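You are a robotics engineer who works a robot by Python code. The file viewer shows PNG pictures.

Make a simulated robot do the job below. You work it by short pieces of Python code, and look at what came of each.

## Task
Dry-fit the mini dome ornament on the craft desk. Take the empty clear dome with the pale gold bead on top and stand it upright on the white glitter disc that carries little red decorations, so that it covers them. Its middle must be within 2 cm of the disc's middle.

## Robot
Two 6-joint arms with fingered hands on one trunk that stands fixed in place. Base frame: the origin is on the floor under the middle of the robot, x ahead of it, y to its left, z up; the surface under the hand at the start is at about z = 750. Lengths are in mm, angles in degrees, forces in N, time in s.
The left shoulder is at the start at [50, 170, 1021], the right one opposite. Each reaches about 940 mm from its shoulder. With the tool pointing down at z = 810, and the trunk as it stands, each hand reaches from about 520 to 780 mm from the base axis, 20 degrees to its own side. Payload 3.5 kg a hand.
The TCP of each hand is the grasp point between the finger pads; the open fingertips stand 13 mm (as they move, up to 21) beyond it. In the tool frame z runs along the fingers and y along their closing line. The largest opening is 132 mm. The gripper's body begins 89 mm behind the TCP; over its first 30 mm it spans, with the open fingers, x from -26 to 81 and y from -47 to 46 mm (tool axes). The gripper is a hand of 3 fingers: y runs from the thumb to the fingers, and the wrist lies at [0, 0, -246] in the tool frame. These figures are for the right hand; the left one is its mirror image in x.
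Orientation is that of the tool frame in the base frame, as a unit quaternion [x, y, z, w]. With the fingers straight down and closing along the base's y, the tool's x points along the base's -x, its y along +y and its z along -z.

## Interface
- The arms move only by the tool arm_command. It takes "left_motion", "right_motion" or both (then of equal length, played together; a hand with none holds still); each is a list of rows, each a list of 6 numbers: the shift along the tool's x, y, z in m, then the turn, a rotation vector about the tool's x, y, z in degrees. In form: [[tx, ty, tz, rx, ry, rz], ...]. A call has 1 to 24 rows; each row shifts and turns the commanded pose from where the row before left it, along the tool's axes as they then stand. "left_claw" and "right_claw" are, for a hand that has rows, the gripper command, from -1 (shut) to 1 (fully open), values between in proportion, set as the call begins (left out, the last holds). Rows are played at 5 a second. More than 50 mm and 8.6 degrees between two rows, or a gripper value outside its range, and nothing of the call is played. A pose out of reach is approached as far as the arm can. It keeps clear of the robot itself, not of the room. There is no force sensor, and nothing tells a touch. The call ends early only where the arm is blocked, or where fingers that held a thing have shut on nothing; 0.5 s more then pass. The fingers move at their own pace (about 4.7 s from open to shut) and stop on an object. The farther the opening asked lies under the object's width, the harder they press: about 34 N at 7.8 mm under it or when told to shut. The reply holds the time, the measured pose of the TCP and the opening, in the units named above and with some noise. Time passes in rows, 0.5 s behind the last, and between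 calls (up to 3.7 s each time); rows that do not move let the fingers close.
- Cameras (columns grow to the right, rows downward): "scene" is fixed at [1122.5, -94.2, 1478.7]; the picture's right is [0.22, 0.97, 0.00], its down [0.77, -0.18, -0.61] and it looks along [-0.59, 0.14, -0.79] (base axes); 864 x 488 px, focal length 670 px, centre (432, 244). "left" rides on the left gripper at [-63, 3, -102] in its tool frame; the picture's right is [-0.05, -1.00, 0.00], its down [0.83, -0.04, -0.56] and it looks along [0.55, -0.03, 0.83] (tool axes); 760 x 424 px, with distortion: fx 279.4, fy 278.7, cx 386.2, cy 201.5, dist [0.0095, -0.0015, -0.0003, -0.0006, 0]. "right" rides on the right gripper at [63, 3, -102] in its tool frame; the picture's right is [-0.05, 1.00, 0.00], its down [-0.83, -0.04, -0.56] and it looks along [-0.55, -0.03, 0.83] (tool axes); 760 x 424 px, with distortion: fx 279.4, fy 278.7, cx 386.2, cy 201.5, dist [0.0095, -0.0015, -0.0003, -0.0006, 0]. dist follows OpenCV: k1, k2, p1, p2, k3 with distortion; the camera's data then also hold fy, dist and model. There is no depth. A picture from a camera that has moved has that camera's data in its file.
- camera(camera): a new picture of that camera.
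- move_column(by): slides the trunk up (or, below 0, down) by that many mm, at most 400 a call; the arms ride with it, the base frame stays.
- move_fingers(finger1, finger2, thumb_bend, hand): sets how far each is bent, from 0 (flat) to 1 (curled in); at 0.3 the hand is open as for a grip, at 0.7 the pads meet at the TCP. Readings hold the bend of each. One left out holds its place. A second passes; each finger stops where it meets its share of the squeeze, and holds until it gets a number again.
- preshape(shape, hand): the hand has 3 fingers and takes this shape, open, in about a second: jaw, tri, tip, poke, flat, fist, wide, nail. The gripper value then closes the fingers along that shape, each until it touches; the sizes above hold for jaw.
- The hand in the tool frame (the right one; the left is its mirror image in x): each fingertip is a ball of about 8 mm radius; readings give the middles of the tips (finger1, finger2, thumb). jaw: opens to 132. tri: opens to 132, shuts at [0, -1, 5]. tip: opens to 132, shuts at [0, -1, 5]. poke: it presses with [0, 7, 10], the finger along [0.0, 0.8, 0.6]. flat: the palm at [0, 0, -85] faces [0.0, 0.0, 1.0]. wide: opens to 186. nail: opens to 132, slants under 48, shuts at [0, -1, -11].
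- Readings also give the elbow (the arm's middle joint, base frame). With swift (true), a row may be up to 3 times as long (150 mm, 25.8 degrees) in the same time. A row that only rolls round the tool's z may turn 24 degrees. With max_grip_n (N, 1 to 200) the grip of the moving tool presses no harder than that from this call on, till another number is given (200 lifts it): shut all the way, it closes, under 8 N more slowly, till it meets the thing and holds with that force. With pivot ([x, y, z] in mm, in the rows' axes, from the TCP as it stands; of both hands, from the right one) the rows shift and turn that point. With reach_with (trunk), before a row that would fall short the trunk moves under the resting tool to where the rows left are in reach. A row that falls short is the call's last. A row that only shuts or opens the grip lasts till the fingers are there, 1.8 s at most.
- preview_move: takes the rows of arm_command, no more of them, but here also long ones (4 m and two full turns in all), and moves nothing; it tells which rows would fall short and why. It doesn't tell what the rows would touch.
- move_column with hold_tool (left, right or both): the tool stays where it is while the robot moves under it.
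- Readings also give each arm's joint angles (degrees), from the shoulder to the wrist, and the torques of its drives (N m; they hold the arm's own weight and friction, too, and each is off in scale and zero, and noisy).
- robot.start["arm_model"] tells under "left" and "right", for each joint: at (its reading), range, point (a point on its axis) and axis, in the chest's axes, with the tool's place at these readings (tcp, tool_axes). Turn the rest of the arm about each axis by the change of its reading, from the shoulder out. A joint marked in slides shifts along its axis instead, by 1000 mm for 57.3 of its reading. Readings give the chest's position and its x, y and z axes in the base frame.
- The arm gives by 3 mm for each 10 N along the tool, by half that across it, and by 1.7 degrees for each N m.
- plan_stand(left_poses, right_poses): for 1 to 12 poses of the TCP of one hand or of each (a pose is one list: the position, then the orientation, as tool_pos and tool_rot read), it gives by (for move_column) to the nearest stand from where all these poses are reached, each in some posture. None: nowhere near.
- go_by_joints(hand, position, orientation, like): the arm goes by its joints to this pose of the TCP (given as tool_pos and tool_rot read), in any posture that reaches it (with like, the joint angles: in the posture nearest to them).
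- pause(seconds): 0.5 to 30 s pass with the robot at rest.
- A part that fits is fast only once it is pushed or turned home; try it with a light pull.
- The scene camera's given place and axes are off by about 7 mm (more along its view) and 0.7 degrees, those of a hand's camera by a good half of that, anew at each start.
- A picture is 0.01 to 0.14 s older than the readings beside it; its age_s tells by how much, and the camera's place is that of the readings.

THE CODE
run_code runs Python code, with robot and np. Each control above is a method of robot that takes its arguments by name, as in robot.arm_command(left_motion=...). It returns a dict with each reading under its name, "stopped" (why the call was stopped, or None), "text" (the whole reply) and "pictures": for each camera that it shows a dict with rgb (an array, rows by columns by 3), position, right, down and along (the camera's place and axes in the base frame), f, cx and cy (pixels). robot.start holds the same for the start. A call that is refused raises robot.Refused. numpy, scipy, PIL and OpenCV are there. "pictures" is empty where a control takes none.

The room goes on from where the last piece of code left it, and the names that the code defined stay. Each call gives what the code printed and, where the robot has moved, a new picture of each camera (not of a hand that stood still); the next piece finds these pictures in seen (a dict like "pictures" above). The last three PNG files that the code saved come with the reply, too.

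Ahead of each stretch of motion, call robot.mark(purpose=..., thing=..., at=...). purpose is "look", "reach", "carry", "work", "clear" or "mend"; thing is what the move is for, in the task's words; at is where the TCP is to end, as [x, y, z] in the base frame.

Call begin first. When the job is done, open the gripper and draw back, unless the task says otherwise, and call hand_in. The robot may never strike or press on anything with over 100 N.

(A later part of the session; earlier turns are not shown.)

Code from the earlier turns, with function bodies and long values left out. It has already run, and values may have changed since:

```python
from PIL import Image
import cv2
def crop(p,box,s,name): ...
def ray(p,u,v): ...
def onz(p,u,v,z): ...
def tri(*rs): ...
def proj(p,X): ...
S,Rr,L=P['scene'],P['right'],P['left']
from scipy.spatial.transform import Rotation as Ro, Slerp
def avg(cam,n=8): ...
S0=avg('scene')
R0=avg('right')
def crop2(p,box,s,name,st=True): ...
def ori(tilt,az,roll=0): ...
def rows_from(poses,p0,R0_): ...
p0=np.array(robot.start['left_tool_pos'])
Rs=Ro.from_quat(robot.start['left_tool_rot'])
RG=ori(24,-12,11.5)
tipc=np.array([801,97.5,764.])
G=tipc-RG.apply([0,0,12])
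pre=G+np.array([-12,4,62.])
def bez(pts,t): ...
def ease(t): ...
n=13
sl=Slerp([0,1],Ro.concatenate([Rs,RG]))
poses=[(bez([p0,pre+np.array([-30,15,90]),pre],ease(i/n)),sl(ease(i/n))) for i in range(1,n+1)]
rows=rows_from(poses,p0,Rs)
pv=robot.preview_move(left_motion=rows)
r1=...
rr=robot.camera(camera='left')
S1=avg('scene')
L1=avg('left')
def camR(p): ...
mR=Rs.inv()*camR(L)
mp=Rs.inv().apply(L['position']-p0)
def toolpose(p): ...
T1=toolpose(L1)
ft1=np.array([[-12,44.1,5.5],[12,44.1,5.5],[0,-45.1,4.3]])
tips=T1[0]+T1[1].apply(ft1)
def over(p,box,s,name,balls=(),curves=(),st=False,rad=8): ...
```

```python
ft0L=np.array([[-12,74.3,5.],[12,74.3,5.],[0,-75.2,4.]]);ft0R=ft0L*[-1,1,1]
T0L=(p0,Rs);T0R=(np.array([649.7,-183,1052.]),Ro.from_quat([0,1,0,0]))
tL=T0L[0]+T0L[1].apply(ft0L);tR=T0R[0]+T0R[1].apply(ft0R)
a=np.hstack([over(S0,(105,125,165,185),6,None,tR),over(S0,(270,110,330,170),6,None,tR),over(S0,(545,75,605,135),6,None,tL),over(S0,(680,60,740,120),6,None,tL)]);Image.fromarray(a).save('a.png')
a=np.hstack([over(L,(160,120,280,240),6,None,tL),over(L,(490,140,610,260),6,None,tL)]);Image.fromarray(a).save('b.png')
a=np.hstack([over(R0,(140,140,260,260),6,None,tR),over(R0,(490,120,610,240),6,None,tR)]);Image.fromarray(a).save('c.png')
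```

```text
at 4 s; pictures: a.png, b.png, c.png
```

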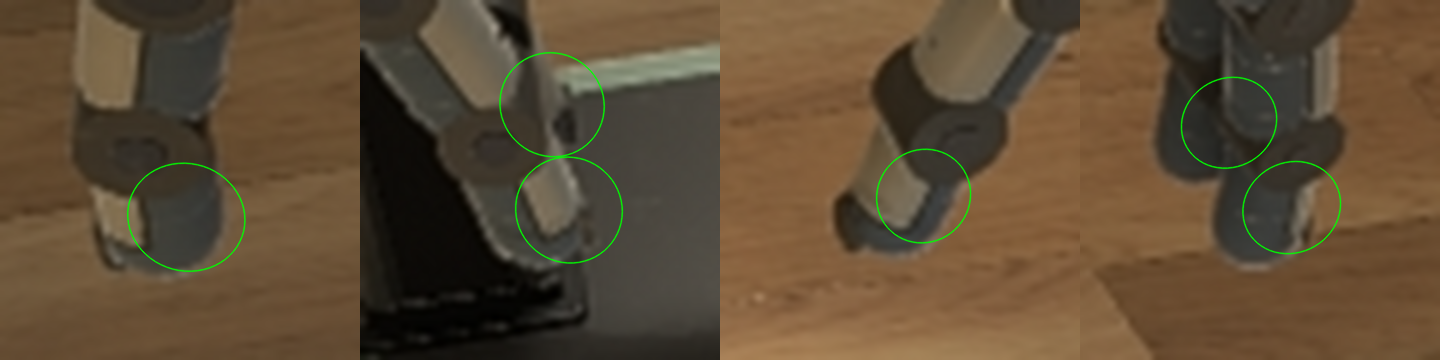

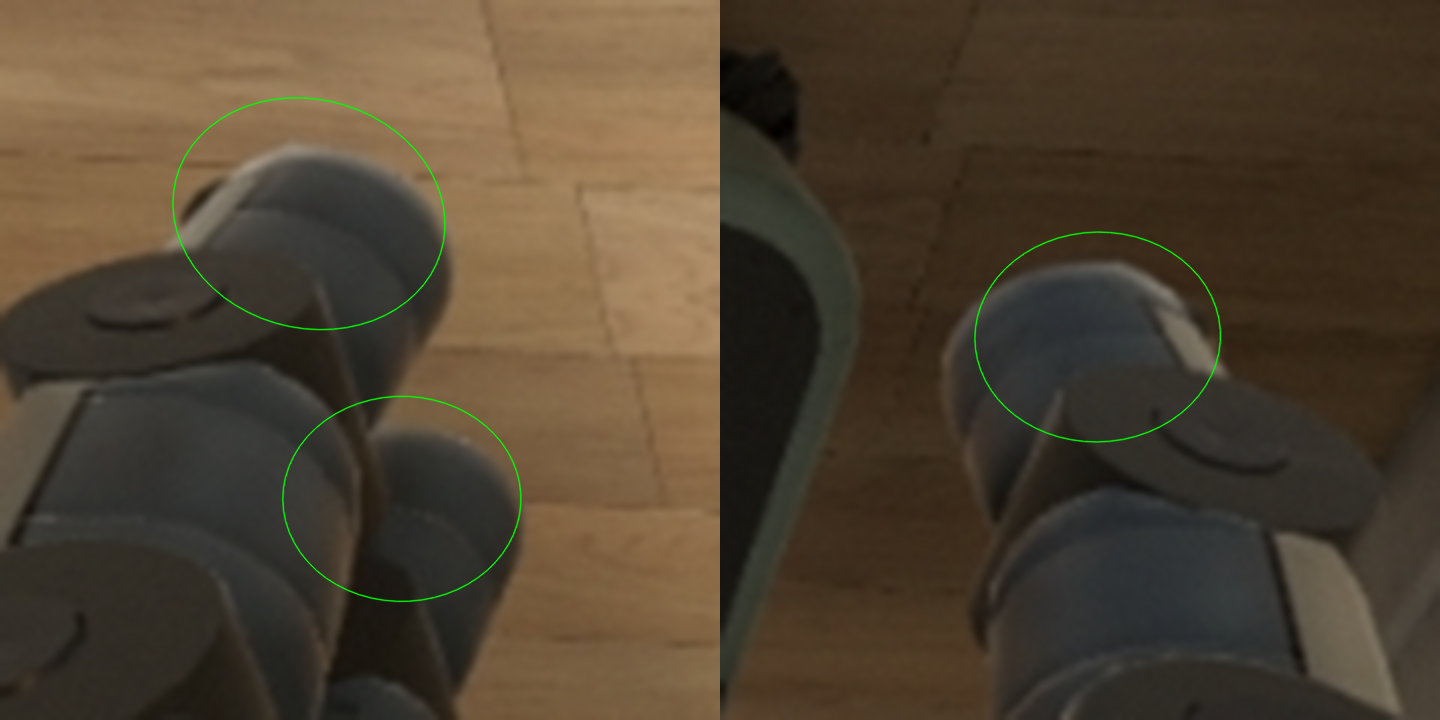

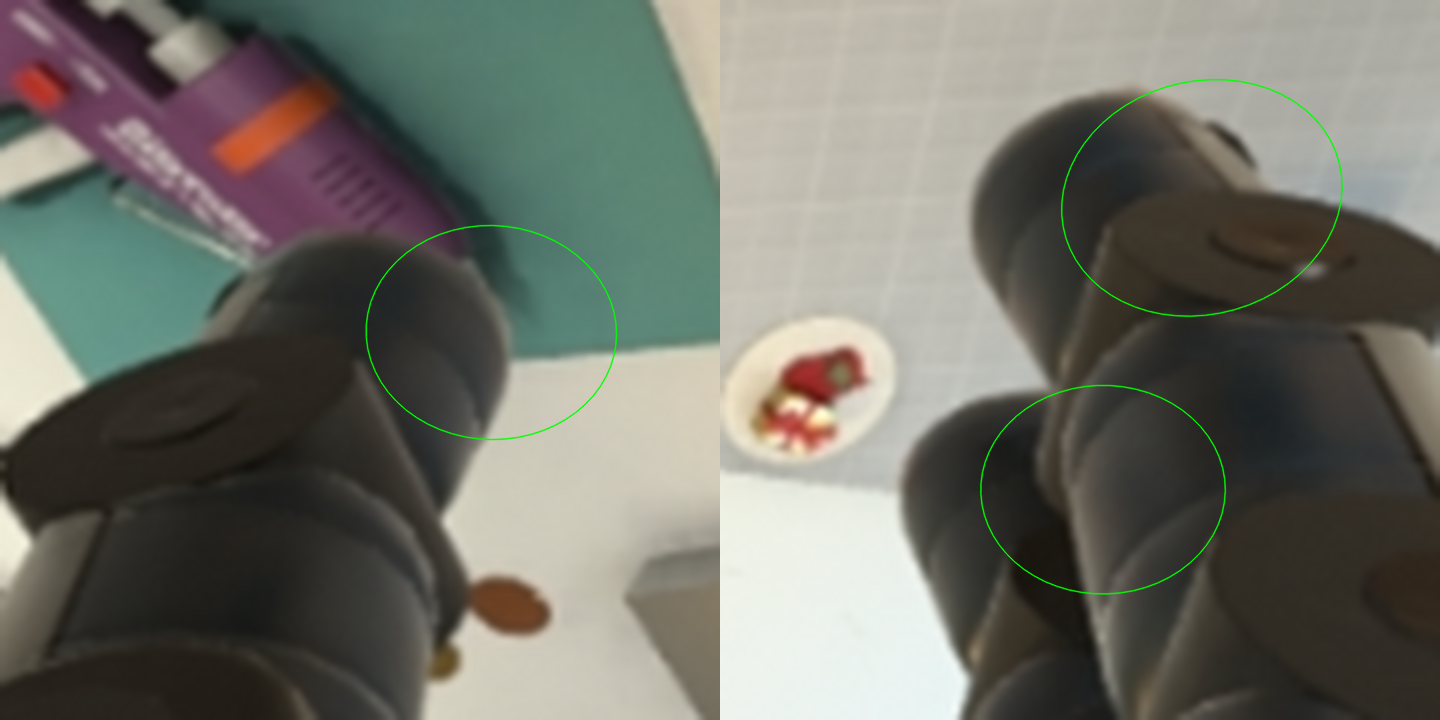

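```python
from scipy.optimize import least_squares
mL=np.array([-63,3,-102.]);mRt=np.array([63,3,-102.]);mRR=T0R[1].inv()*camR(R0)
TP={'L0':(np.array([630.7,251.3,1015.]),Rs),'R0':(np.array([649.3,-183.3,1052.2]),T0R[1]),'L1':(np.array([784.2,104.2,838.3]),T1[1])}
FT={'L0':ft0L,'R0':ft0R,'L1':ft1}
IM={'S':S0,'L0':L,'R0':R0,'L1':L1}
def unpack(x):
    T={}
    for i,k in enumerate(TP):
        e=x[20+6*i:26+6*i];T[k]=(TP[k][0]+e[:3],Ro.from_rotvec(e[3:],degrees=True)*TP[k][1])
    def mk(p,pos,R):
        M=R.as_matrix();q=dict(p);q.update(position=pos,right=M[:,0],down=M[:,1],along=M[:,2]);return q
    C={'S':mk(S0,S0['position']+camR(S0).apply(x[:3]),camR(S0)*Ro.from_rotvec(x[3:6],degrees=True))}
    for k in TP:
        e,m,mr=(x[6:12],mL,mR) if k[0]=='L' else (x[12:18],mRt,mRR)
        C[k]=mk(IM[k],T[k][0]+T[k][1].apply(m+e[:3]),T[k][1]*mr*Ro.from_rotvec(e[3:],degrees=True))
    return T,C,752+x[18],8+x[19]
def px(box,s,pts,ox=0): return [(box[0]+(u-ox+.5)/s-.5,box[1]+(v+.5)/s-.5) for u,v in pts]
SIL=[('L1','L1',0,px((250,10),4,[(180,564),(208,585),(222,620),(216,660)])),
('L1','L1',1,px((250,10),4,[(195,740),(225,757),(242,790),(234,828)])),
('L1','L1',2,px((250,10),4,[(925,686),(890,702),(866,730),(860,765)])),
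('L0','L0',0,px((160,120),6,[(350,153),(410,187),(445,235),(451,285)])),
('L0','L0',1,px((160,120),6,[(420,428),(480,450),(515,492),(522,535)])),
('L0','L0',2,px((490,140),6,[(1070,264),(1005,283),(960,320),(941,370)],720)),
('R0','R0',2,px((140,140),6,[(380,231),(450,254),(495,300),(509,350)])),
('R0','R0',0,px((490,120),6,[(1090,94),(1030,120),(985,168),(972,220)],720)),
('R0','R0',1,px((490,120),6,[(1010,395),(955,412),(915,448),(901,495)],720)),
('S','L1',2,px((460,290),8,[(319,305),(308,345),(280,368),(255,371)])),
('S','L1',0,px((460,290),8,[(858,410),(850,440),(862,475),(895,496)])),
('S','L1',1,px((460,290),8,[(860,305),(851,335),(862,366)])),
('S','R0',2,px((105,125),6,[(222,215),(212,252),(185,274),(160,277)])),
('S','R0',1,px((270,110),6,[(492,240),(515,264),(545,271)],360)),
('S','L0',2,px((545,75),6,[(935,232),(915,250),(888,256)],720)),
('S','L0',0,px((680,60),6,[(1213,215),(1222,252),(1255,269),(1290,258)],1080)),
('S','L0',1,px((680,60),6,[(1153,135),(1163,168),(1195,183)],1080))]
PL=[{'S':(457.1,418.6),'R0':(504.3,184.6),'L1':(502.6,69.7)},{'S':(155,322),'R0':(264,58)},{'S':(612,240),'L0':(363,87),'R0':(759,26)},
{'S':(577.6,440.8),'L1':(303.7,58.5)},{'S':(384,445),'R0':(451.3,193.7)}]
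def rays(p,uv):
    K=np.array([[p['f'],0,p['cx']],[0,p.get('fy',p['f']),p['cy']],[0,0,1]])
    n=cv2.undistortPoints(np.array(uv,float).reshape(-1,1,2),K,np.array(p.get('dist',np.zeros(5)),float))[:,0]
    d=n[:,:1]*p['right']+n[:,1:]*p['down']+p['along'];return d/np.linalg.norm(d,axis=1)[:,None]
def onzs(p,uv,z):
    d=rays(p,uv);return p['position']+d*((z-p['position'][2])/d[:,2:])
DM=[]
def res(x):
    T,C,z,rad=unpack(x);r=[x[:20]/np.array([5,5,9,.5,.5,.5]+[3,3,4,.35,.35,.35]*2+[10,.3]),x[20:]/np.tile([.6,.6,.6,.08,.08,.08],len(TP))]
    for c,t,i,uv in SIL:
        b=T[t][0]+T[t][1].apply(FT[t][i]);r.append((np.linalg.norm(np.cross(b-C[c]['position'],rays(C[c],uv)),axis=1)-rad)/(0.7 if c=='S' else .5))
    for f in PL:
        X=np.array([onz(C[k],*uv,z) for k,uv in f.items()]);r.append((X-X.mean(0))[:,:2].ravel()/1.0)
    for a,ua,b,ub,sg in DM: r.append((onzs(C[a],ua,z)-onzs(C[b],ub,z))[:,:2].ravel()/sg)
    return np.concatenate(r)
sol=least_squares(res,np.zeros(20+6*len(TP)),loss='soft_l1');X=sol.x;print(X,sol.cost)
def rect(p,z,x0=600,x1=950,y0=-350,y1=300,s=0.5):
    xs,ys=np.arange(x0,x1,s),np.arange(y0,y1,s);g=np.stack(np.meshgrid(xs,ys,indexing='ij'),-1).reshape(-1,2)
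    W=np.c_[g,np.full(len(g),z)]-p['position'];c=np.stack([W@p['right'],W@p['down'],W@p['along']],1);n=c[:,:2]/c[:,2:]
    k=p.get('dist',np.zeros(5));r2=(n**2).sum(1);f=1+k[0]*r2+k[1]*r2**2;x,y=n.T
    u=(x*f+2*k[2]*x*y+k[3]*(r2+2*x*x))*p['f']+p['cx'];v=(y*f+k[2]*(r2+2*y*y)+2*k[3]*x*y)*p.get('fy',p['f'])+p['cy']
    return cv2.remap(p['rgb'],u.reshape(len(xs),-1).astype(np.float32),v.reshape(len(xs),-1).astype(np.float32),cv2.INTER_CUBIC)
def hp(a):
    g=a.astype(np.float32).mean(2);return cv2.GaussianBlur(g,(0,0),1.5)-cv2.GaussianBlur(g,(0,0),6)
def dense(X):
    T,C,z,rad=unpack(X);Rc={k:rect(C[k],z) for k in C};H={k:hp(v) for k,v in Rc.items()};out=[]
    for b in TP:
        ua,ub,dd=[],[],[];w,m=36,12
        for i in range(w+m,700-w-m,50):
            for j in range(w+m,1300-w-m,50):
                A=H['S'][i-w:i+w,j-w:j+w];B=H[b][i-w-m:i+w+m,j-w-m:j+w+m]
                if abs(A).max()>9 or abs(B).max()>9 or Rc[b][i-w-m:i+w+m,j-w-m:j+w+m].min()<30 or Rc['S'][i-w:i+w,j-w:j+w].min()<30: continue
                c=cv2.matchTemplate(B,A,cv2.TM_CCOEFF_NORMED);k,l=np.unravel_index(c.argmax(),c.shape)
                if c.max()<.55 or min(k,l)==0 or max(k,l)==2*m: continue
                sp=lambda a,b_,c_:(a-c_)/(2*(a-2*b_+c_))
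                di,dj=k-m+sp(*c[k-1:k+2,l]),l-m+sp(*c[k,l-1:l+2])
                ua.append(proj(C['S'],[600+i/2,-350+j/2,z])[0]);ub.append(proj(C[b],[600+(i+di)/2,-350+(j+dj)/2,z])[0]);dd.append((di/2,dj/2))
        print(b,len(ua),np.mean(dd,0),np.std(dd,0))
        if ua: out.append(('S',np.array(ua),b,np.array(ub),.4))
    return out,Rc
for it in range(3):
    DM,Rc=dense(X);sol=least_squares(res,X,loss='soft_l1');X=sol.x
print(X,sol.cost);print(np.sqrt(np.diag(np.linalg.inv(sol.jac.T@sol.jac))))
Image.fromarray(np.vstack([Rc['S'],Rc['L1']])).save('a.png')
```

```text
[ 5.264 -0.987 -4.24   0.038  0.011 -0.22  -5.396  0.492 -2.3    0.074
  0.065  0.069 -0.433  5.206  1.666  0.139  0.128  0.244 -0.106  0.048
  0.121  0.022  0.122  0.003 -0.016  0.003  0.256  0.05   0.023  0.031
  0.007 -0.04  -0.46  -0.126 -0.17   0.011  0.007  0.011] 13.152313791602605
L0 34 [ 0.341 -1.501] [0.306 0.743]
R0 90 [-0.755  0.877] [0.077 0.602]
L1 42 [-0.756  1.064] [0.442 0.598]
L0 34 [0.014 0.005] [0.045 0.061]
R0 76 [-0.008 -0.007] [0.044 0.075]
L1 42 [-0.008  0.01 ] [0.025 0.051]
L0 34 [ 0.007 -0.001] [0.044 0.06 ]
R0 76 [-0.003 -0.005] [0.045 0.079]
L1 42 [-0.011  0.014] [0.024 0.049]
[ 1.877 -0.66  -4.417  0.062  0.268 -0.246 -5.405  0.155 -1.973  0.082
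 -0.004 -0.131 -0.346  5.353  2.572 -0.094  0.153  0.248  0.381  0.138
 -0.242  0.336  0.34   0.033  0.025 -0.001  0.154  0.029 -0.508  0.041
 -0.006 -0.047  0.067 -0.424  0.071 -0.02  -0.028  0.032] 23.4864902771516
[1.474 1.058 1.294 0.076 0.102 0.074 0.406 0.269 0.476 0.102 0.082 0.094
 0.456 0.366 0.47  0.114 0.105 0.113 0.769 0.172 0.515 0.594 0.529 0.069
 0.076 0.063 0.536 0.534 0.579 0.09  0.078 0.092 0.447 0.495 0.484 0.07
 0.076 0.065]
at 4 s; pictures: a.png
```

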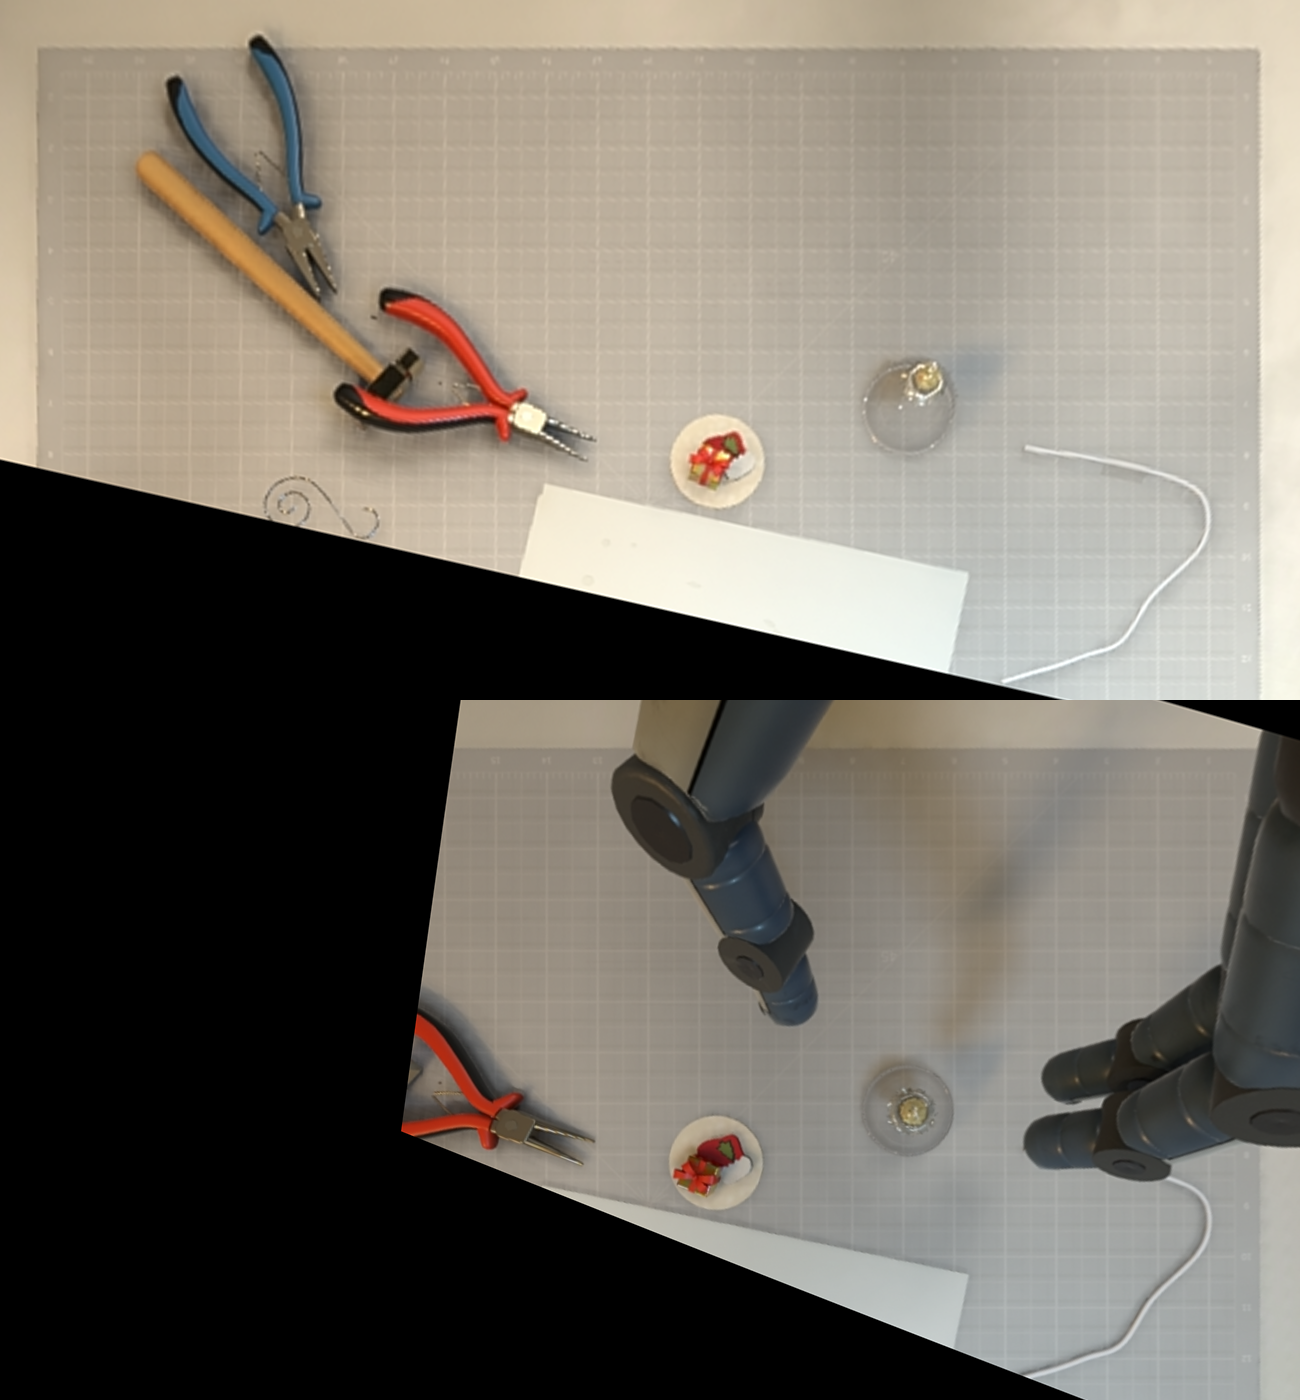

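```python
T,C,ZM,rad=unpack(X)
def fitc(P2):
    s=least_squares(lambda c:np.hypot(P2[:,0]-c[0],P2[:,1]-c[1])-c[2],[*P2[:,:2].mean(0),20]);return s.x,np.abs(s.fun).max()
rimL=px((340,110),11,[(141,500),(470,143),(832,490),(480,836),(240,248),(715,228),(730,733),(248,738)])
rimS=px((500,350),16,[(170,505),(790,515),(480,795),(305,742),(720,705),(187,590)])
discL=px((250,10),4,[(872,255),(1018,94),(1152,225),(1005,387),(920,135),(1110,335),(910,345)])
discS=px((420,340),7,[(119,553),(407,553),(258,417),(266,690)])
for z in (ZM+.5,ZM+1.5,ZM+2.5):
    print(z,'rim',fitc(onzs(C['L1'],rimL,z)),fitc(onzs(C['S'],rimS,z)));print('  disc',fitc(onzs(C['L1'],discL,z)),fitc(onzs(C['S'],discS,z)))
print('bead',tri(ray(C['L1'],*px((340,110),11,[(442,508)])[0]),ray(C['S'],*px((500,350),16,[(533,305)])[0])))
print('top',tri(ray(C['L1'],*px((340,110),11,[(425,505)])[0]),ray(C['S'],*px((500,350),16,[(550,195)])[0])))
print('bow',tri(ray(C['L1'],*px((250,10),4,[(1057,182)])[0]),ray(C['S'],*px((420,340),7,[(243,552)])[0])))
def circ(c,r,z): 
    t=np.linspace(0,2*np.pi,80);return np.c_[c[0]+r*np.cos(t),c[1]+r*np.sin(t),np.full(80,z)]
# profile of finished samples
ims=[]
for skirt,H in ((0,27),(4.5,27)):
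    cs=[]
    for b in ((272,298),(632,220)):
        c=onz(C['R0'],*px((415,280),12,[b])[0],751.5)
        for a in np.radians([0,20,40,60]): cs.append(circ(c,22.3*np.cos(a),751.5+skirt+(H-skirt)*np.sin(a)))
    ims.append(over(C['R0'],(420,285,490,325),14,None,(),cs,True))
Image.fromarray(np.vstack(ims)).save('b.png')
over(C['L1'],(250,10,560,250),4,'a.png',T['L1'][0]+T['L1'][1].apply(ft1));
```

```text
752.8812912099303 rim (array([805.066, 103.373,  23.   ]), np.float64(0.18930943615033868)) (array([804.902, 103.549,  22.992]), np.float64(0.4580621985240043))
  disc (array([831.17 ,   7.653,  23.331]), np.float64(0.3981961130270868)) (array([830.782,   8.588,  23.507]), np.float64(0.04762671827799636))
753.8812912099303 rim (array([805.046, 103.306,  22.89 ]), np.float64(0.18839950311327414)) (array([805.34, 103.28,  22.96]), np.float64(0.4574344802524344))
  disc (array([831.024,   8.046,  23.218]), np.float64(0.396282146009014)) (array([831.185,   8.449,  23.475]), np.float64(0.04756145173818993))
754.8812912099303 rim (array([805.025, 103.239,  22.779]), np.float64(0.18748956980125442)) (array([805.779, 103.01 ,  22.929]), np.float64(0.45680676162188405))
  disc (array([830.878,   8.439,  23.106]), np.float64(0.3943681859078225)) (array([831.588,   8.31 ,  23.443]), np.float64(0.04749618518558307))
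bead (array([804.583, 103.769, 784.923]), [0.0, 0.0])
top (array([804.583, 102.974, 802.028]), [0.2, 0.2])
bow (array([835.41 ,   3.628, 765.699]), [0.0, 0.0])
at 4 s; pictures: b.png, a.png
```

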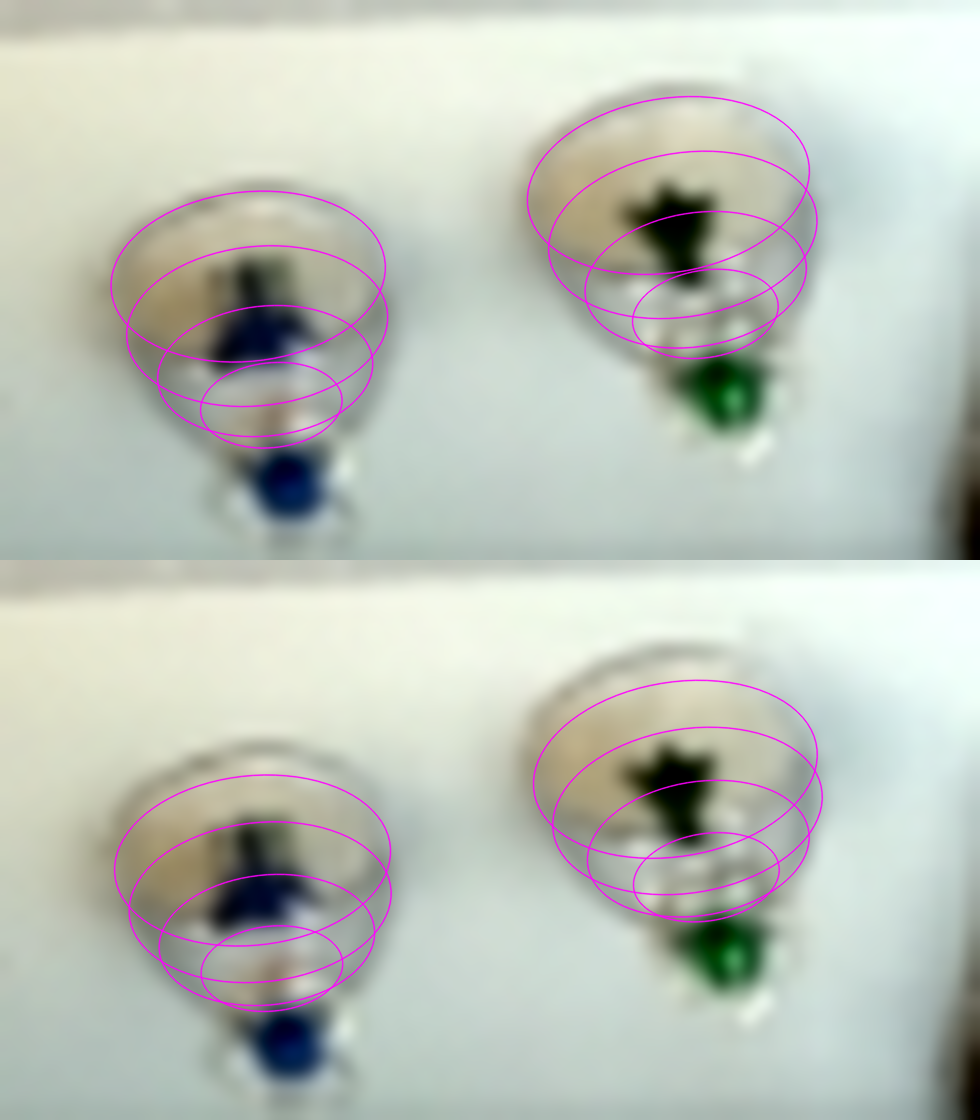

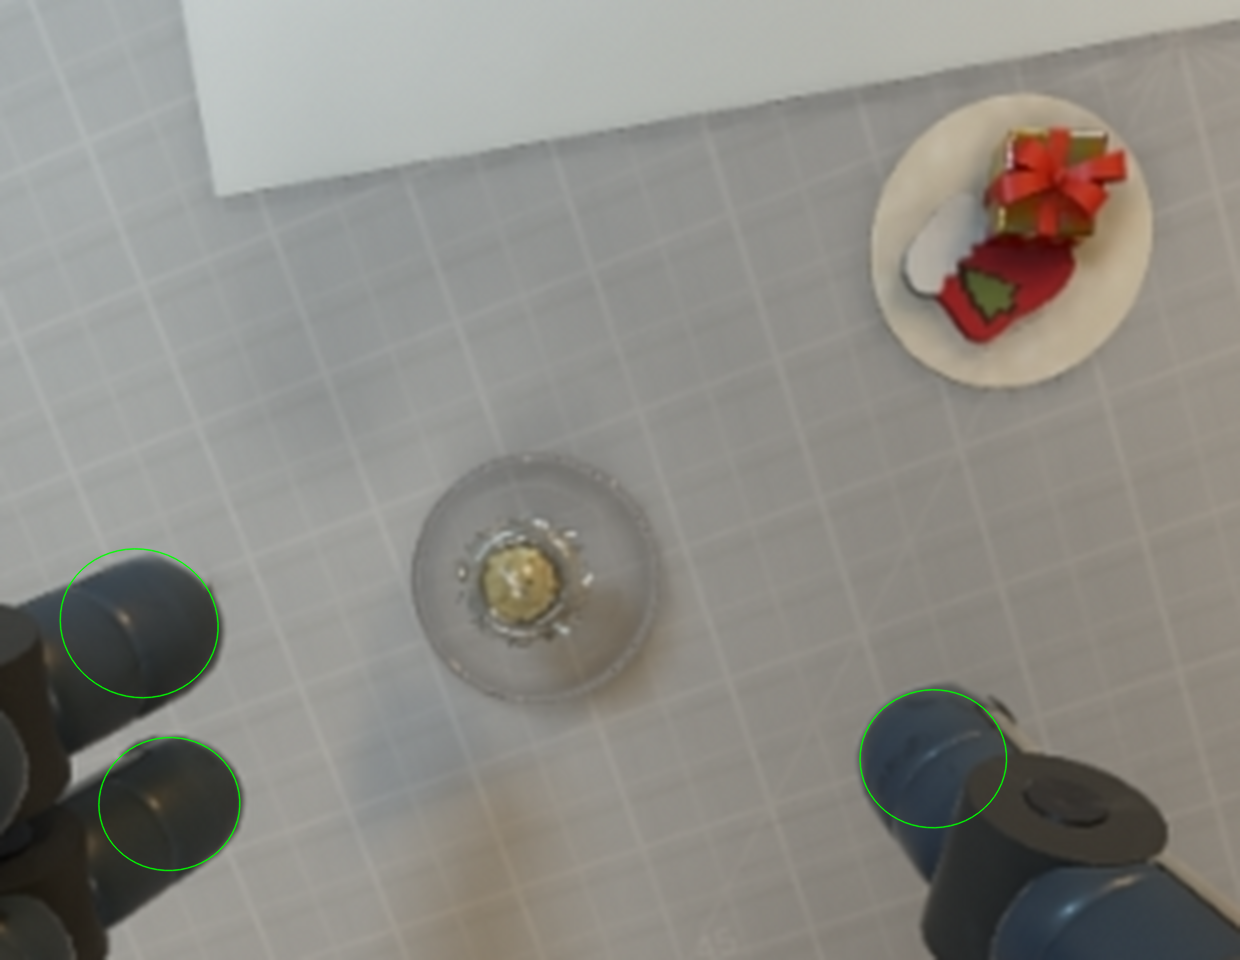

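```python
DOME=np.array([805.0,103.4]);DISC=np.array([831.0,8.3])
ph=np.radians(np.linspace(0,80,200));nn=np.arctan(22.5/28*np.tan(ph));prof_h=28*np.sin(ph)+8*np.sin(nn);prof_r=22.5*np.cos(ph)+8*np.cos(nn)
RC=T['L1'][1];cur=T['L1'][0].copy()
def tipsat(v): return v[:3]+RC.apply([[-12,v[3]-.5,5.5],[12,v[3]-.5,5.5],[0,-v[3]-.5,4.3]])
def f(v):
    t=tipsat(v);return np.r_[np.linalg.norm(t[:,:2]-DOME,axis=1)-np.interp(t[:,2]-ZM,prof_h,prof_r),t[:,2].min()-ZM-10.5]
v=least_squares(f,[800,103,770,28]).x;G=v[:3];print(v,tipsat(v))
n=8
poses=[(bez([cur,G+np.array([-3,0,30]),G],ease(i/n)),RC) for i in range(1,n+1)]
rows=rows_from(poses,cur,RC)
D=np.r_[DISC-DOME,0]
pv=robot.preview_move(left_motion=rows_from(poses+[(G+[0,0,30],RC),(G+D+[2,0,30],RC),(G+D+[2,0,0],RC)],cur,RC));print(pv['text'])
if 'every row' in pv['text']:
    robot.mark(purpose='reach',thing='clear dome with the pale gold bead',at=[float(x) for x in G])
    r2=robot.arm_command(left_motion=rows,left_claw=56/66-1);print(r2['text']);cur=G.copy()
```

```text
[798.69  104.14  770.57   26.608] [[820.835 123.159 772.509]
 [800.835 132.285 762.881]
 [790.091  78.81  764.421]]
every row is in reach
left fingertips at the last pose, as now bent (base frame): [[856.0, 44.0, 775.0], [836.0, 53.0, 765.0], [811.0, -34.0, 764.0]]
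clock: 6.0
left_tool_pos: [799.7, 102.9, 771.0]
left_tool_rot: [0.199, 0.958, -0.001, 0.208]
left_width: 55.4
left_shape: jaw
left_bend: [0.53, 0.53, 0.53]
left_fingertips: [[-12.4, 36.7, 5.2], [12.4, 36.0, 4.8], [0.1, -37.0, 4.5]]
left_joint angles: [-4.0, 88.0, 0.0, 13.3, 3.8, -64.1, 69.5]
left_joint torques: [-1.18, 15.25, -0.64, -0.48, 0.11, 0.47, 0.18]
left_elbow: [601.8, 133.5, 1002.4]
right_tool_pos: [649.9, -183.0, 1052.0]
right_tool_rot: [0.0, 1.0, 0.0, 0.0]
right_width: 132.1
right_shape: jaw
right_bend: [0.3, 0.3, 0.3]
right_fingertips: [[12.8, 73.4, 5.0], [-12.0, 73.9, 5.8], [0.4, -75.6, 3.7]]
right_joint angles: [1.2, 114.9, 0.0, 13.8, 0.0, -114.9, -91.2]
right_joint torques: [-1.95, 15.69, 1.79, 7.73, 0.23, -0.01, 0.06]
right_elbow: [559.3, -179.6, 1255.2]
left joints allow a turn about the tool's z of: [240.0, -100.0]
trunk travel left (down, up): [-506.0, 204.0]
chest position: [0.2, -0.2, 1019.9]
chest axes: [[1.0, 0.0, -0.0004], [0.0, 1.0, 0.0001], [0.0004, -0.0001, 1.0]]
at 6 s; pictures: scene, left
```

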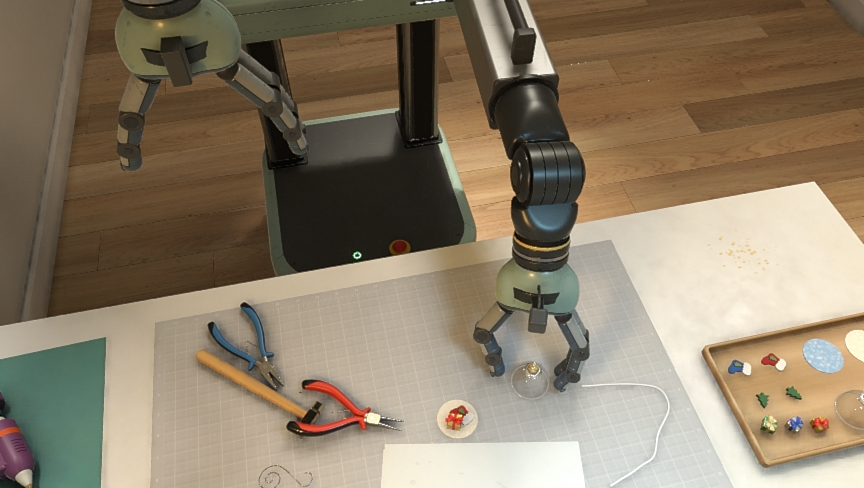

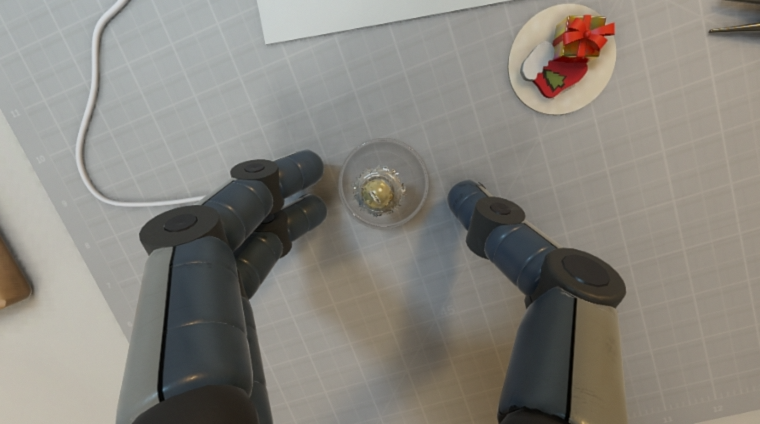

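```python
def mk(p,pos,R):
    M=R.as_matrix();q=dict(p);q.update(position=pos,right=M[:,0],down=M[:,1],along=M[:,2]);return q
def lcam(p,tp,tr): return mk(p,tp+tr.apply(mL+X[6:9]),tr*mR*Ro.from_rotvec(X[9:12],degrees=True))
HS=hp(rect(C['S'],ZM));RS_=rect(C['S'],ZM)
def locate(p):
    tr0=camR(p)*mR.inv();tp0=p['position']-tr0.apply(mL);e=np.zeros(6)
    cam=lambda e:lcam(p,tp0+e[:3],Ro.from_rotvec(e[3:],degrees=True)*tr0)
    for it in range(2):
        c0=cam(e);Rb=rect(c0,ZM);Hb=hp(Rb);W,U=[],[];w,m=30,8
        for i in range(w+m,700-w-m,25):
            for j in range(w+m,1300-w-m,25):
                A=HS[i-w:i+w,j-w:j+w];B=Hb[i-w-m:i+w+m,j-w-m:j+w+m]
                if abs(A).max()>9 or abs(B).max()>9 or Rb[i-w-m:i+w+m,j-w-m:j+w+m].min()<30 or RS_[i-w:i+w,j-w:j+w].min()<30: continue
                c=cv2.matchTemplate(B,A,cv2.TM_CCOEFF_NORMED);k,l=np.unravel_index(c.argmax(),c.shape)
                if c.max()<.55 or min(k,l)==0 or max(k,l)==2*m: continue
                sp=lambda a,b_,c_:(a-c_)/(2*(a-2*b_+c_))
                di,dj=k-m+sp(*c[k-1:k+2,l]),l-m+sp(*c[k,l-1:l+2])
                W.append([600+i/2,-350+j/2]);U.append(proj(c0,[600+(i+di)/2,-350+(j+dj)/2,ZM])[0])
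        e=least_squares(lambda e:np.r_[((onzs(cam(e),U,ZM)[:,:2]-W)/.15).ravel(),e/[2,2,2,.3,.3,.3]],e,loss='soft_l1').x
    print('n',len(W),'nominal tcp',tp0,'corr',e)
    return cam(e),tp0+e[:3],Ro.from_rotvec(e[3:],degrees=True)*tr0
L2,tp2,tr2=locate(avg('left',4))
t2=tp2+tr2.apply(r2['left_fingertips']);print(tp2,t2)
over(L2,(260,0,640,270),3,'a.png',t2,[circ(DOME,23,ZM+.5),circ(DISC,23.3,ZM+1.5)]);crop2(L2,(325,125,445,245),8,'b.png');
```

```text
n 80 nominal tcp [799.622 104.069 772.233] corr [-0.451 -0.87  -0.54   0.064 -0.08   0.023]
[799.17  103.199 771.694] [[825.562 131.847 774.928]
 [804.465 140.666 765.295]
 [786.8    68.78  764.514]]
at 6 s; pictures: a.png, b.png
```

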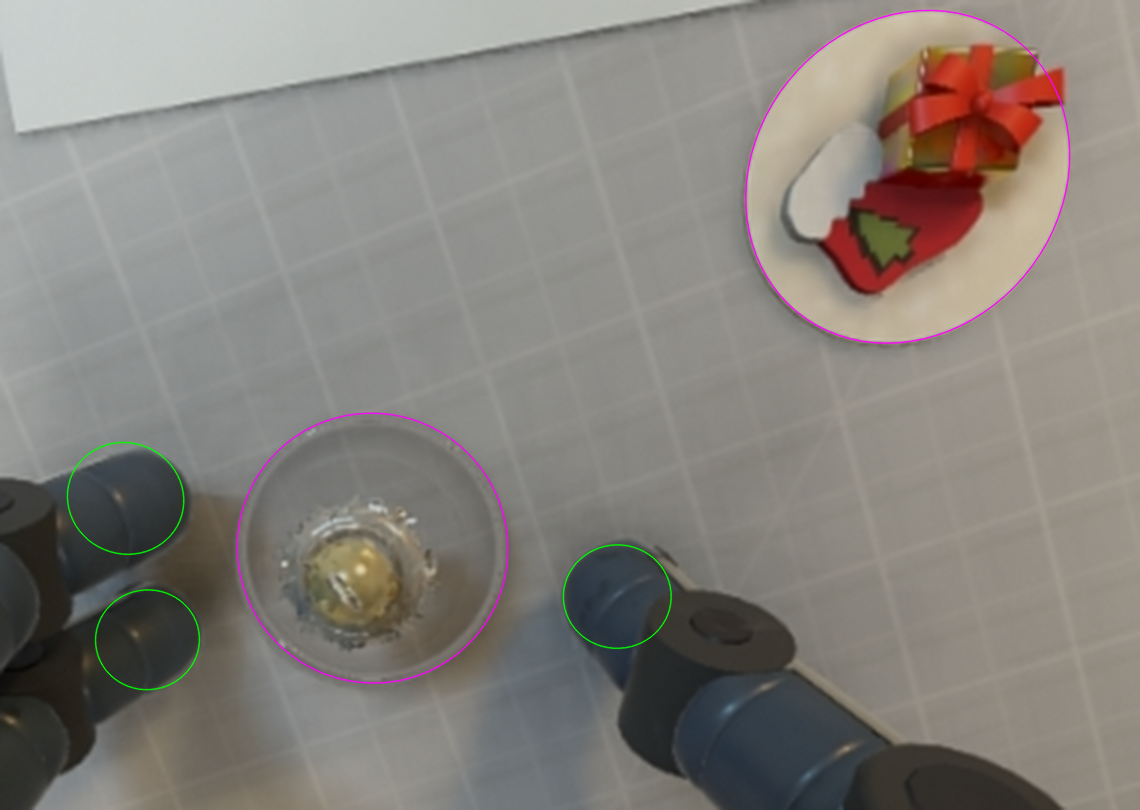

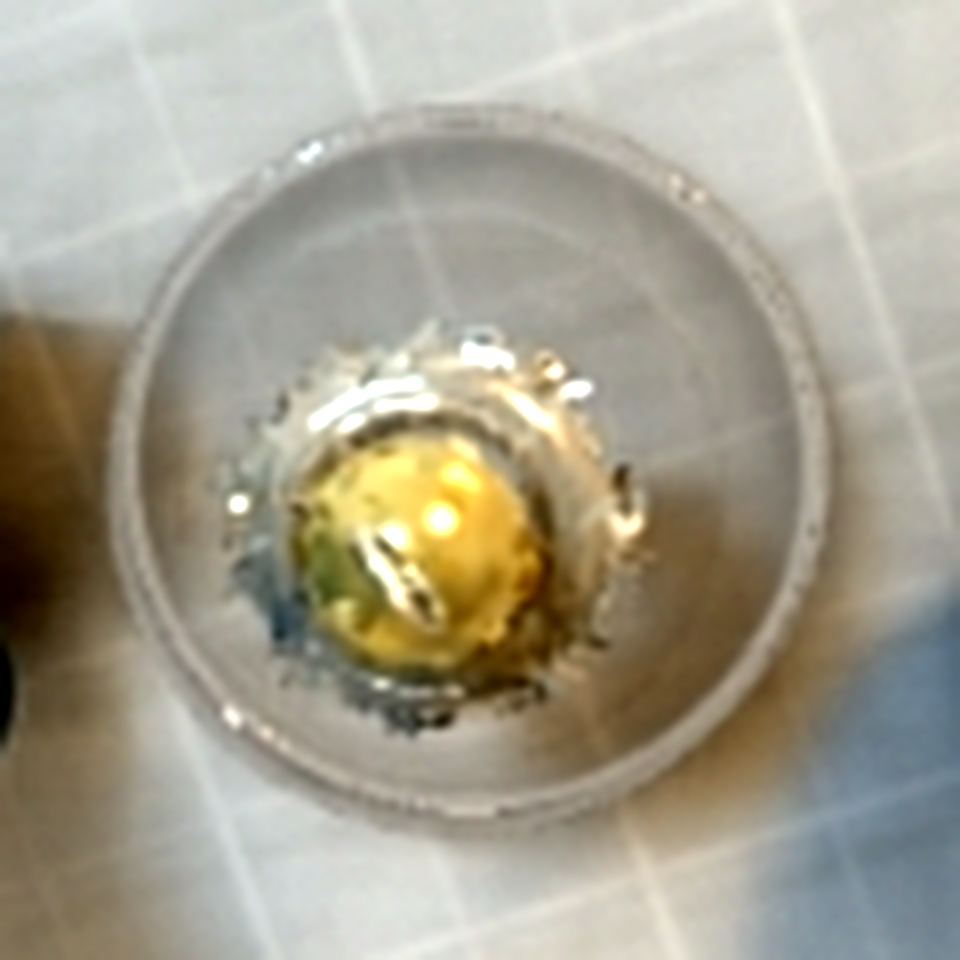

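```python
robot.mark(purpose='reach',thing='clear dome with the pale gold bead',at=[float(x) for x in G])
rows=rows_from([(G+[0,0,-.2],RC)],tp2,RC)+[[0]*6]
r3=robot.arm_command(left_motion=rows,left_claw=-1,max_grip_n=5)
def show(r): print(r['stopped'],'\n'+'\n'.join(l for l in r['text'].split('\n') if not l.startswith(('right','chest','trunk'))))
show(r3)
L3,tp3,tr3=locate(avg('left',4));S3=dict(C['S'],rgb=avg('scene',4)['rgb'])
t3=tp3+tr3.apply(r3['left_fingertips']);print(tp3,t3)
over(L3,(290,110,490,260),6,'a.png',t3,[circ(DOME,23,ZM+.5)]);over(S3,(480,340,590,415),10,'b.png',t3,[circ(DOME,23,ZM+.5)]);
```

```text
None 
clock: 7.0
left_tool_pos: [798.8, 104.1, 769.1]
left_tool_rot: [0.199, 0.958, -0.001, 0.208]
left_width: 33.2
left_shape: jaw
left_bend: [0.59, 0.6, 0.6]
left_fingertips: [[-12.2, 25.0, 5.6], [12.2, 24.8, 5.9], [-0.3, -27.3, 4.0]]
left_joint angles: [-4.0, 87.8, 0.0, 13.3, 3.8, -64.0, 69.5]
left_joint torques: [-0.83, 15.44, -0.45, -0.64, 0.08, 0.25, 0.14]
left_elbow: [600.0, 133.3, 999.6]
left joints allow a turn about the tool's z of: [240.0, -100.0]
n 76 nominal tcp [799.811 104.13  770.541] corr [-1.044 -0.759 -0.265  0.035 -0.07  -0.004]
[798.768 103.371 770.275] [[820.698 121.285 772.101]
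 [800.402 130.355 762.036]
 [790.223  77.776 764.508]]
at 7 s; pictures: scene, left, a.png, b.png
```

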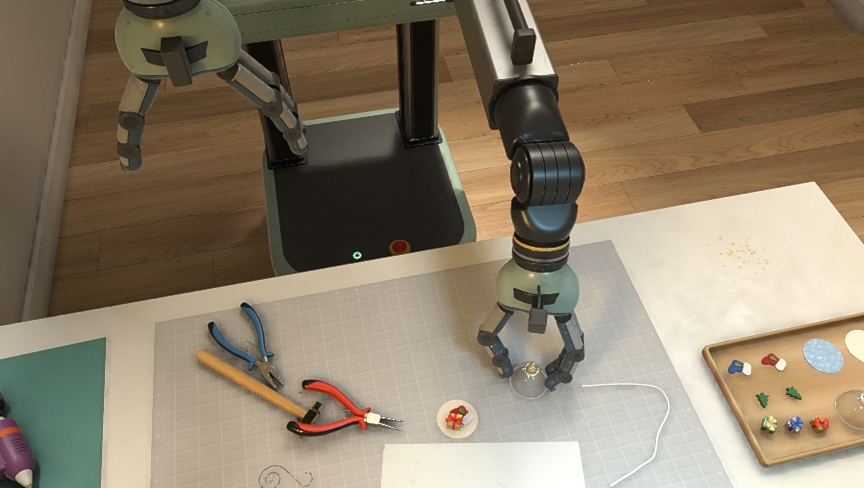

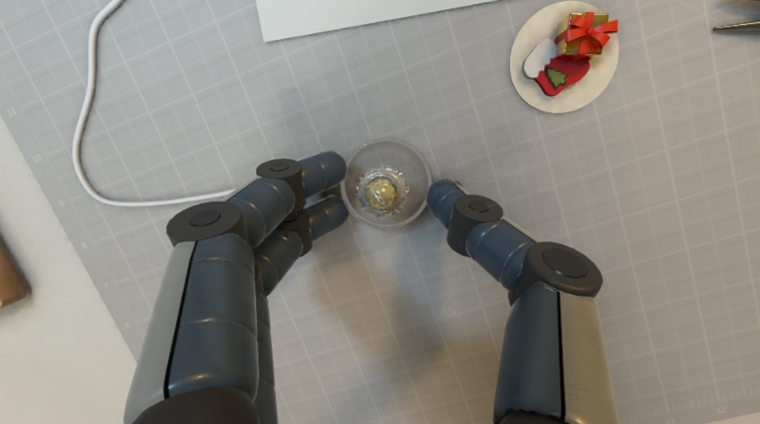

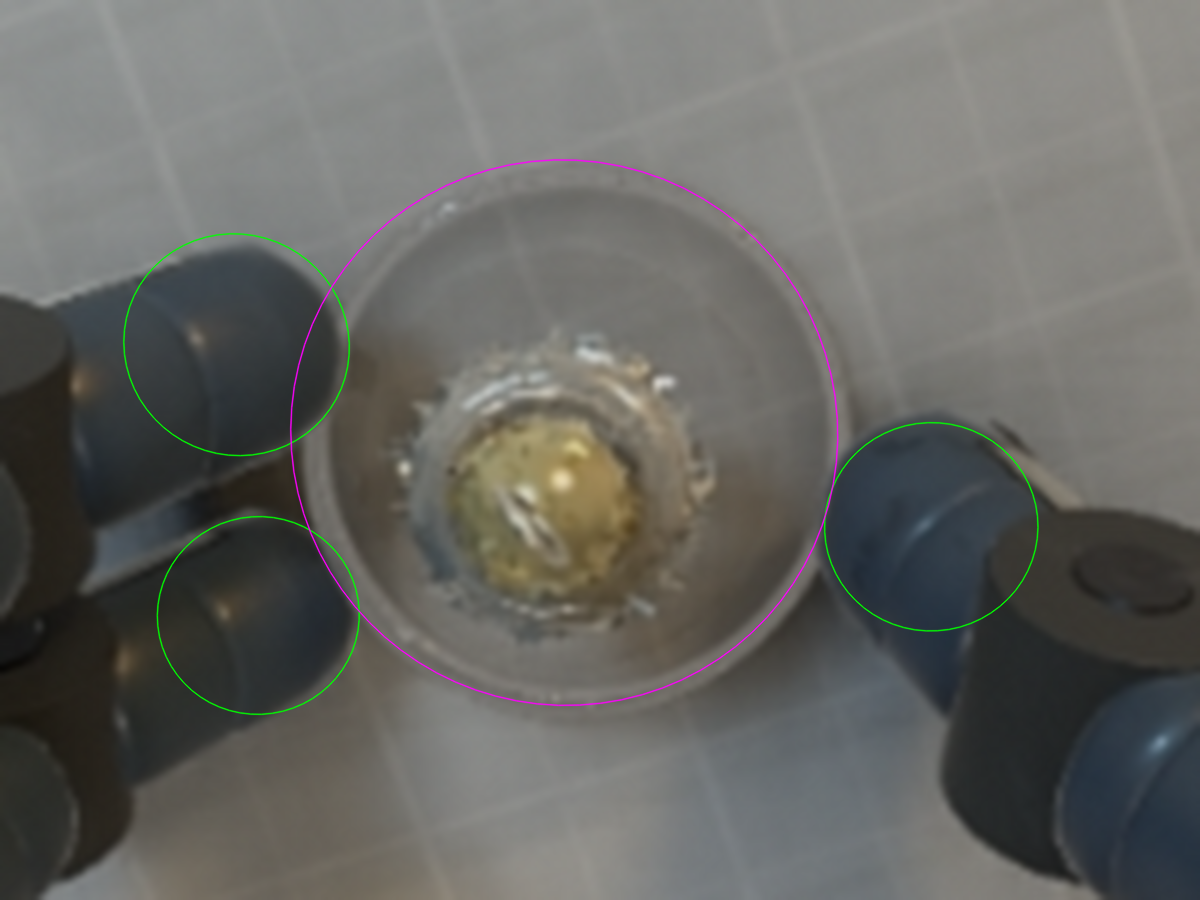

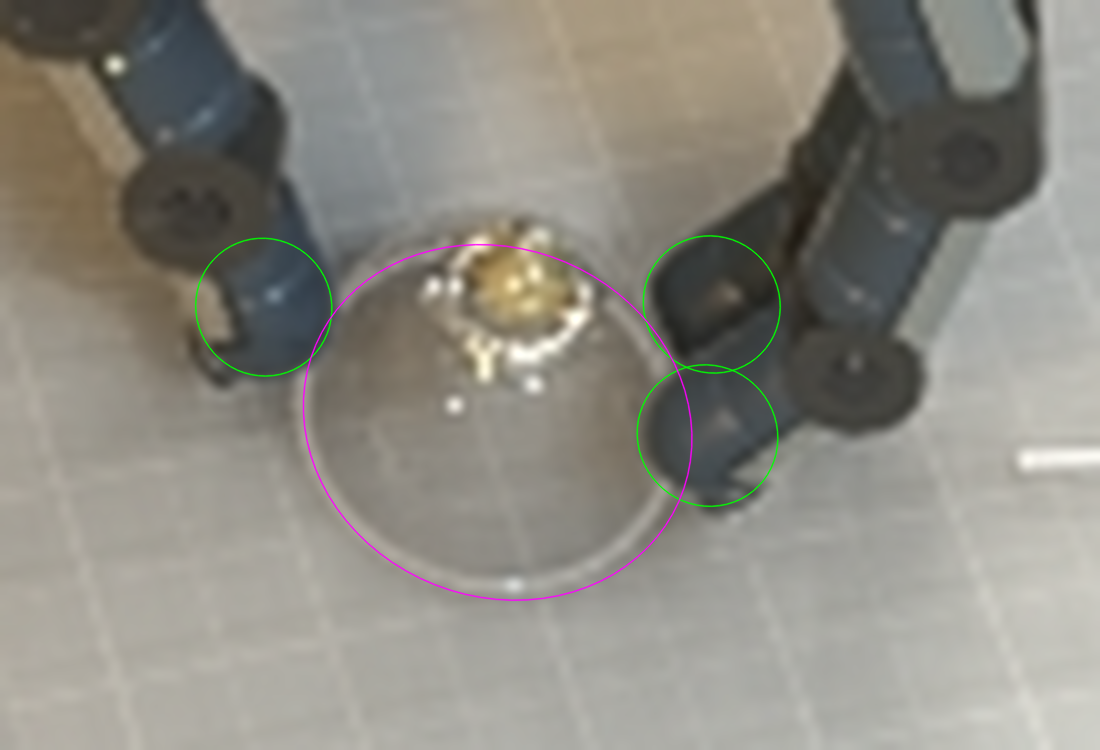

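```python
rim3=px((290,110),6,[(575,163),(853,440),(580,712),(303,445),(770,240),(775,632),(385,243),(385,635)])
c3=fitc(onzs(L3,rim3,ZM+.5));print(c3)
off=np.r_[c3[0][:2],ZM]-tp3
hov=np.r_[DISC,ZM+28]-off
n=13
poses=[(bez([tp3,tp3+[0,0,25],tp3+[0,0,45],hov+[0,0,14],hov],ease(i/n)),RC) for i in range(1,n+1)]
print(np.array([p for p,_ in poses])-tp3)
rows=rows_from(poses,tp3,RC)
pv=robot.preview_move(left_motion=rows);print(pv['text'])
if 'every row' in pv['text']:
    robot.mark(purpose='carry',thing='clear dome with the pale gold bead',at=[float(x) for x in hov])
    r4=robot.arm_command(left_motion=rows);show(r4)
    L4,tp4,tr4=locate(avg('left',4));S4=dict(C['S'],rgb=avg('scene',4)['rgb'])
    t4=tp4+tr4.apply(r4['left_fingertips']);d4=tp4+off;print(tp4,hov,d4)
    over(L4,(290,110,490,260),6,'a.png',t4,[circ(d4,23,d4[2]+.5),circ(DISC,23.3,ZM+1.5)]);over(S4,(405,365,515,445),10,'b.png',t4,[circ(d4,23,d4[2]+.5),circ(DISC,23.3,ZM+1.5)]);
```

```text
(array([804.11 , 102.426,  23.177]), np.float64(0.14635317367849154))
[[  0.001  -0.002   1.675]
 [  0.027  -0.093   6.232]
 [  0.239  -0.836  12.802]
 [  1.028  -3.599  20.297]
 [  2.909 -10.181  27.501]
 [  6.224 -21.786  33.284]
 [ 10.848 -37.973  36.85 ]
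 [ 16.094 -56.337  37.923]
 [ 20.932 -73.272  36.804]
 [ 24.446 -85.571  34.256]
 [ 26.289 -92.023  31.289]
 [ 26.845 -93.969  28.924]
 [ 26.89  -94.126  28.   ]]
every row is in reach
left fingertips at the last pose, as now bent (base frame): [[847.0, 28.0, 799.0], [827.0, 37.0, 790.0], [817.0, -15.0, 792.0]]
None 
clock: 10.0
left_tool_pos: [824.9, 10.9, 797.8]
left_tool_rot: [0.199, 0.958, -0.001, 0.208]
left_width: 34.2
left_shape: jaw
left_bend: [0.6, 0.6, 0.6]
left_fingertips: [[-12.5, 24.0, 5.1], [12.0, 24.6, 5.0], [-0.5, -26.4, 4.0]]
left_joint angles: [-11.6, 90.3, 0.0, 15.5, 0.3, -66.2, 78.0]
left_joint torques: [-0.56, 16.25, -0.69, 1.07, 0.0, 0.5, 0.09]
left_elbow: [630.0, 52.5, 1022.3]
left joints allow a turn about the tool's z of: [250.0, -90.0]
n 103 nominal tcp [826.386  10.711 797.031] corr [-0.683 -1.063  1.048  0.079 -0.029 -0.013]
[825.702   9.649 798.078] [825.658   9.245 798.275] [831.045   8.704 780.184]
at 10 s; pictures: scene, left, a.png, b.png
```

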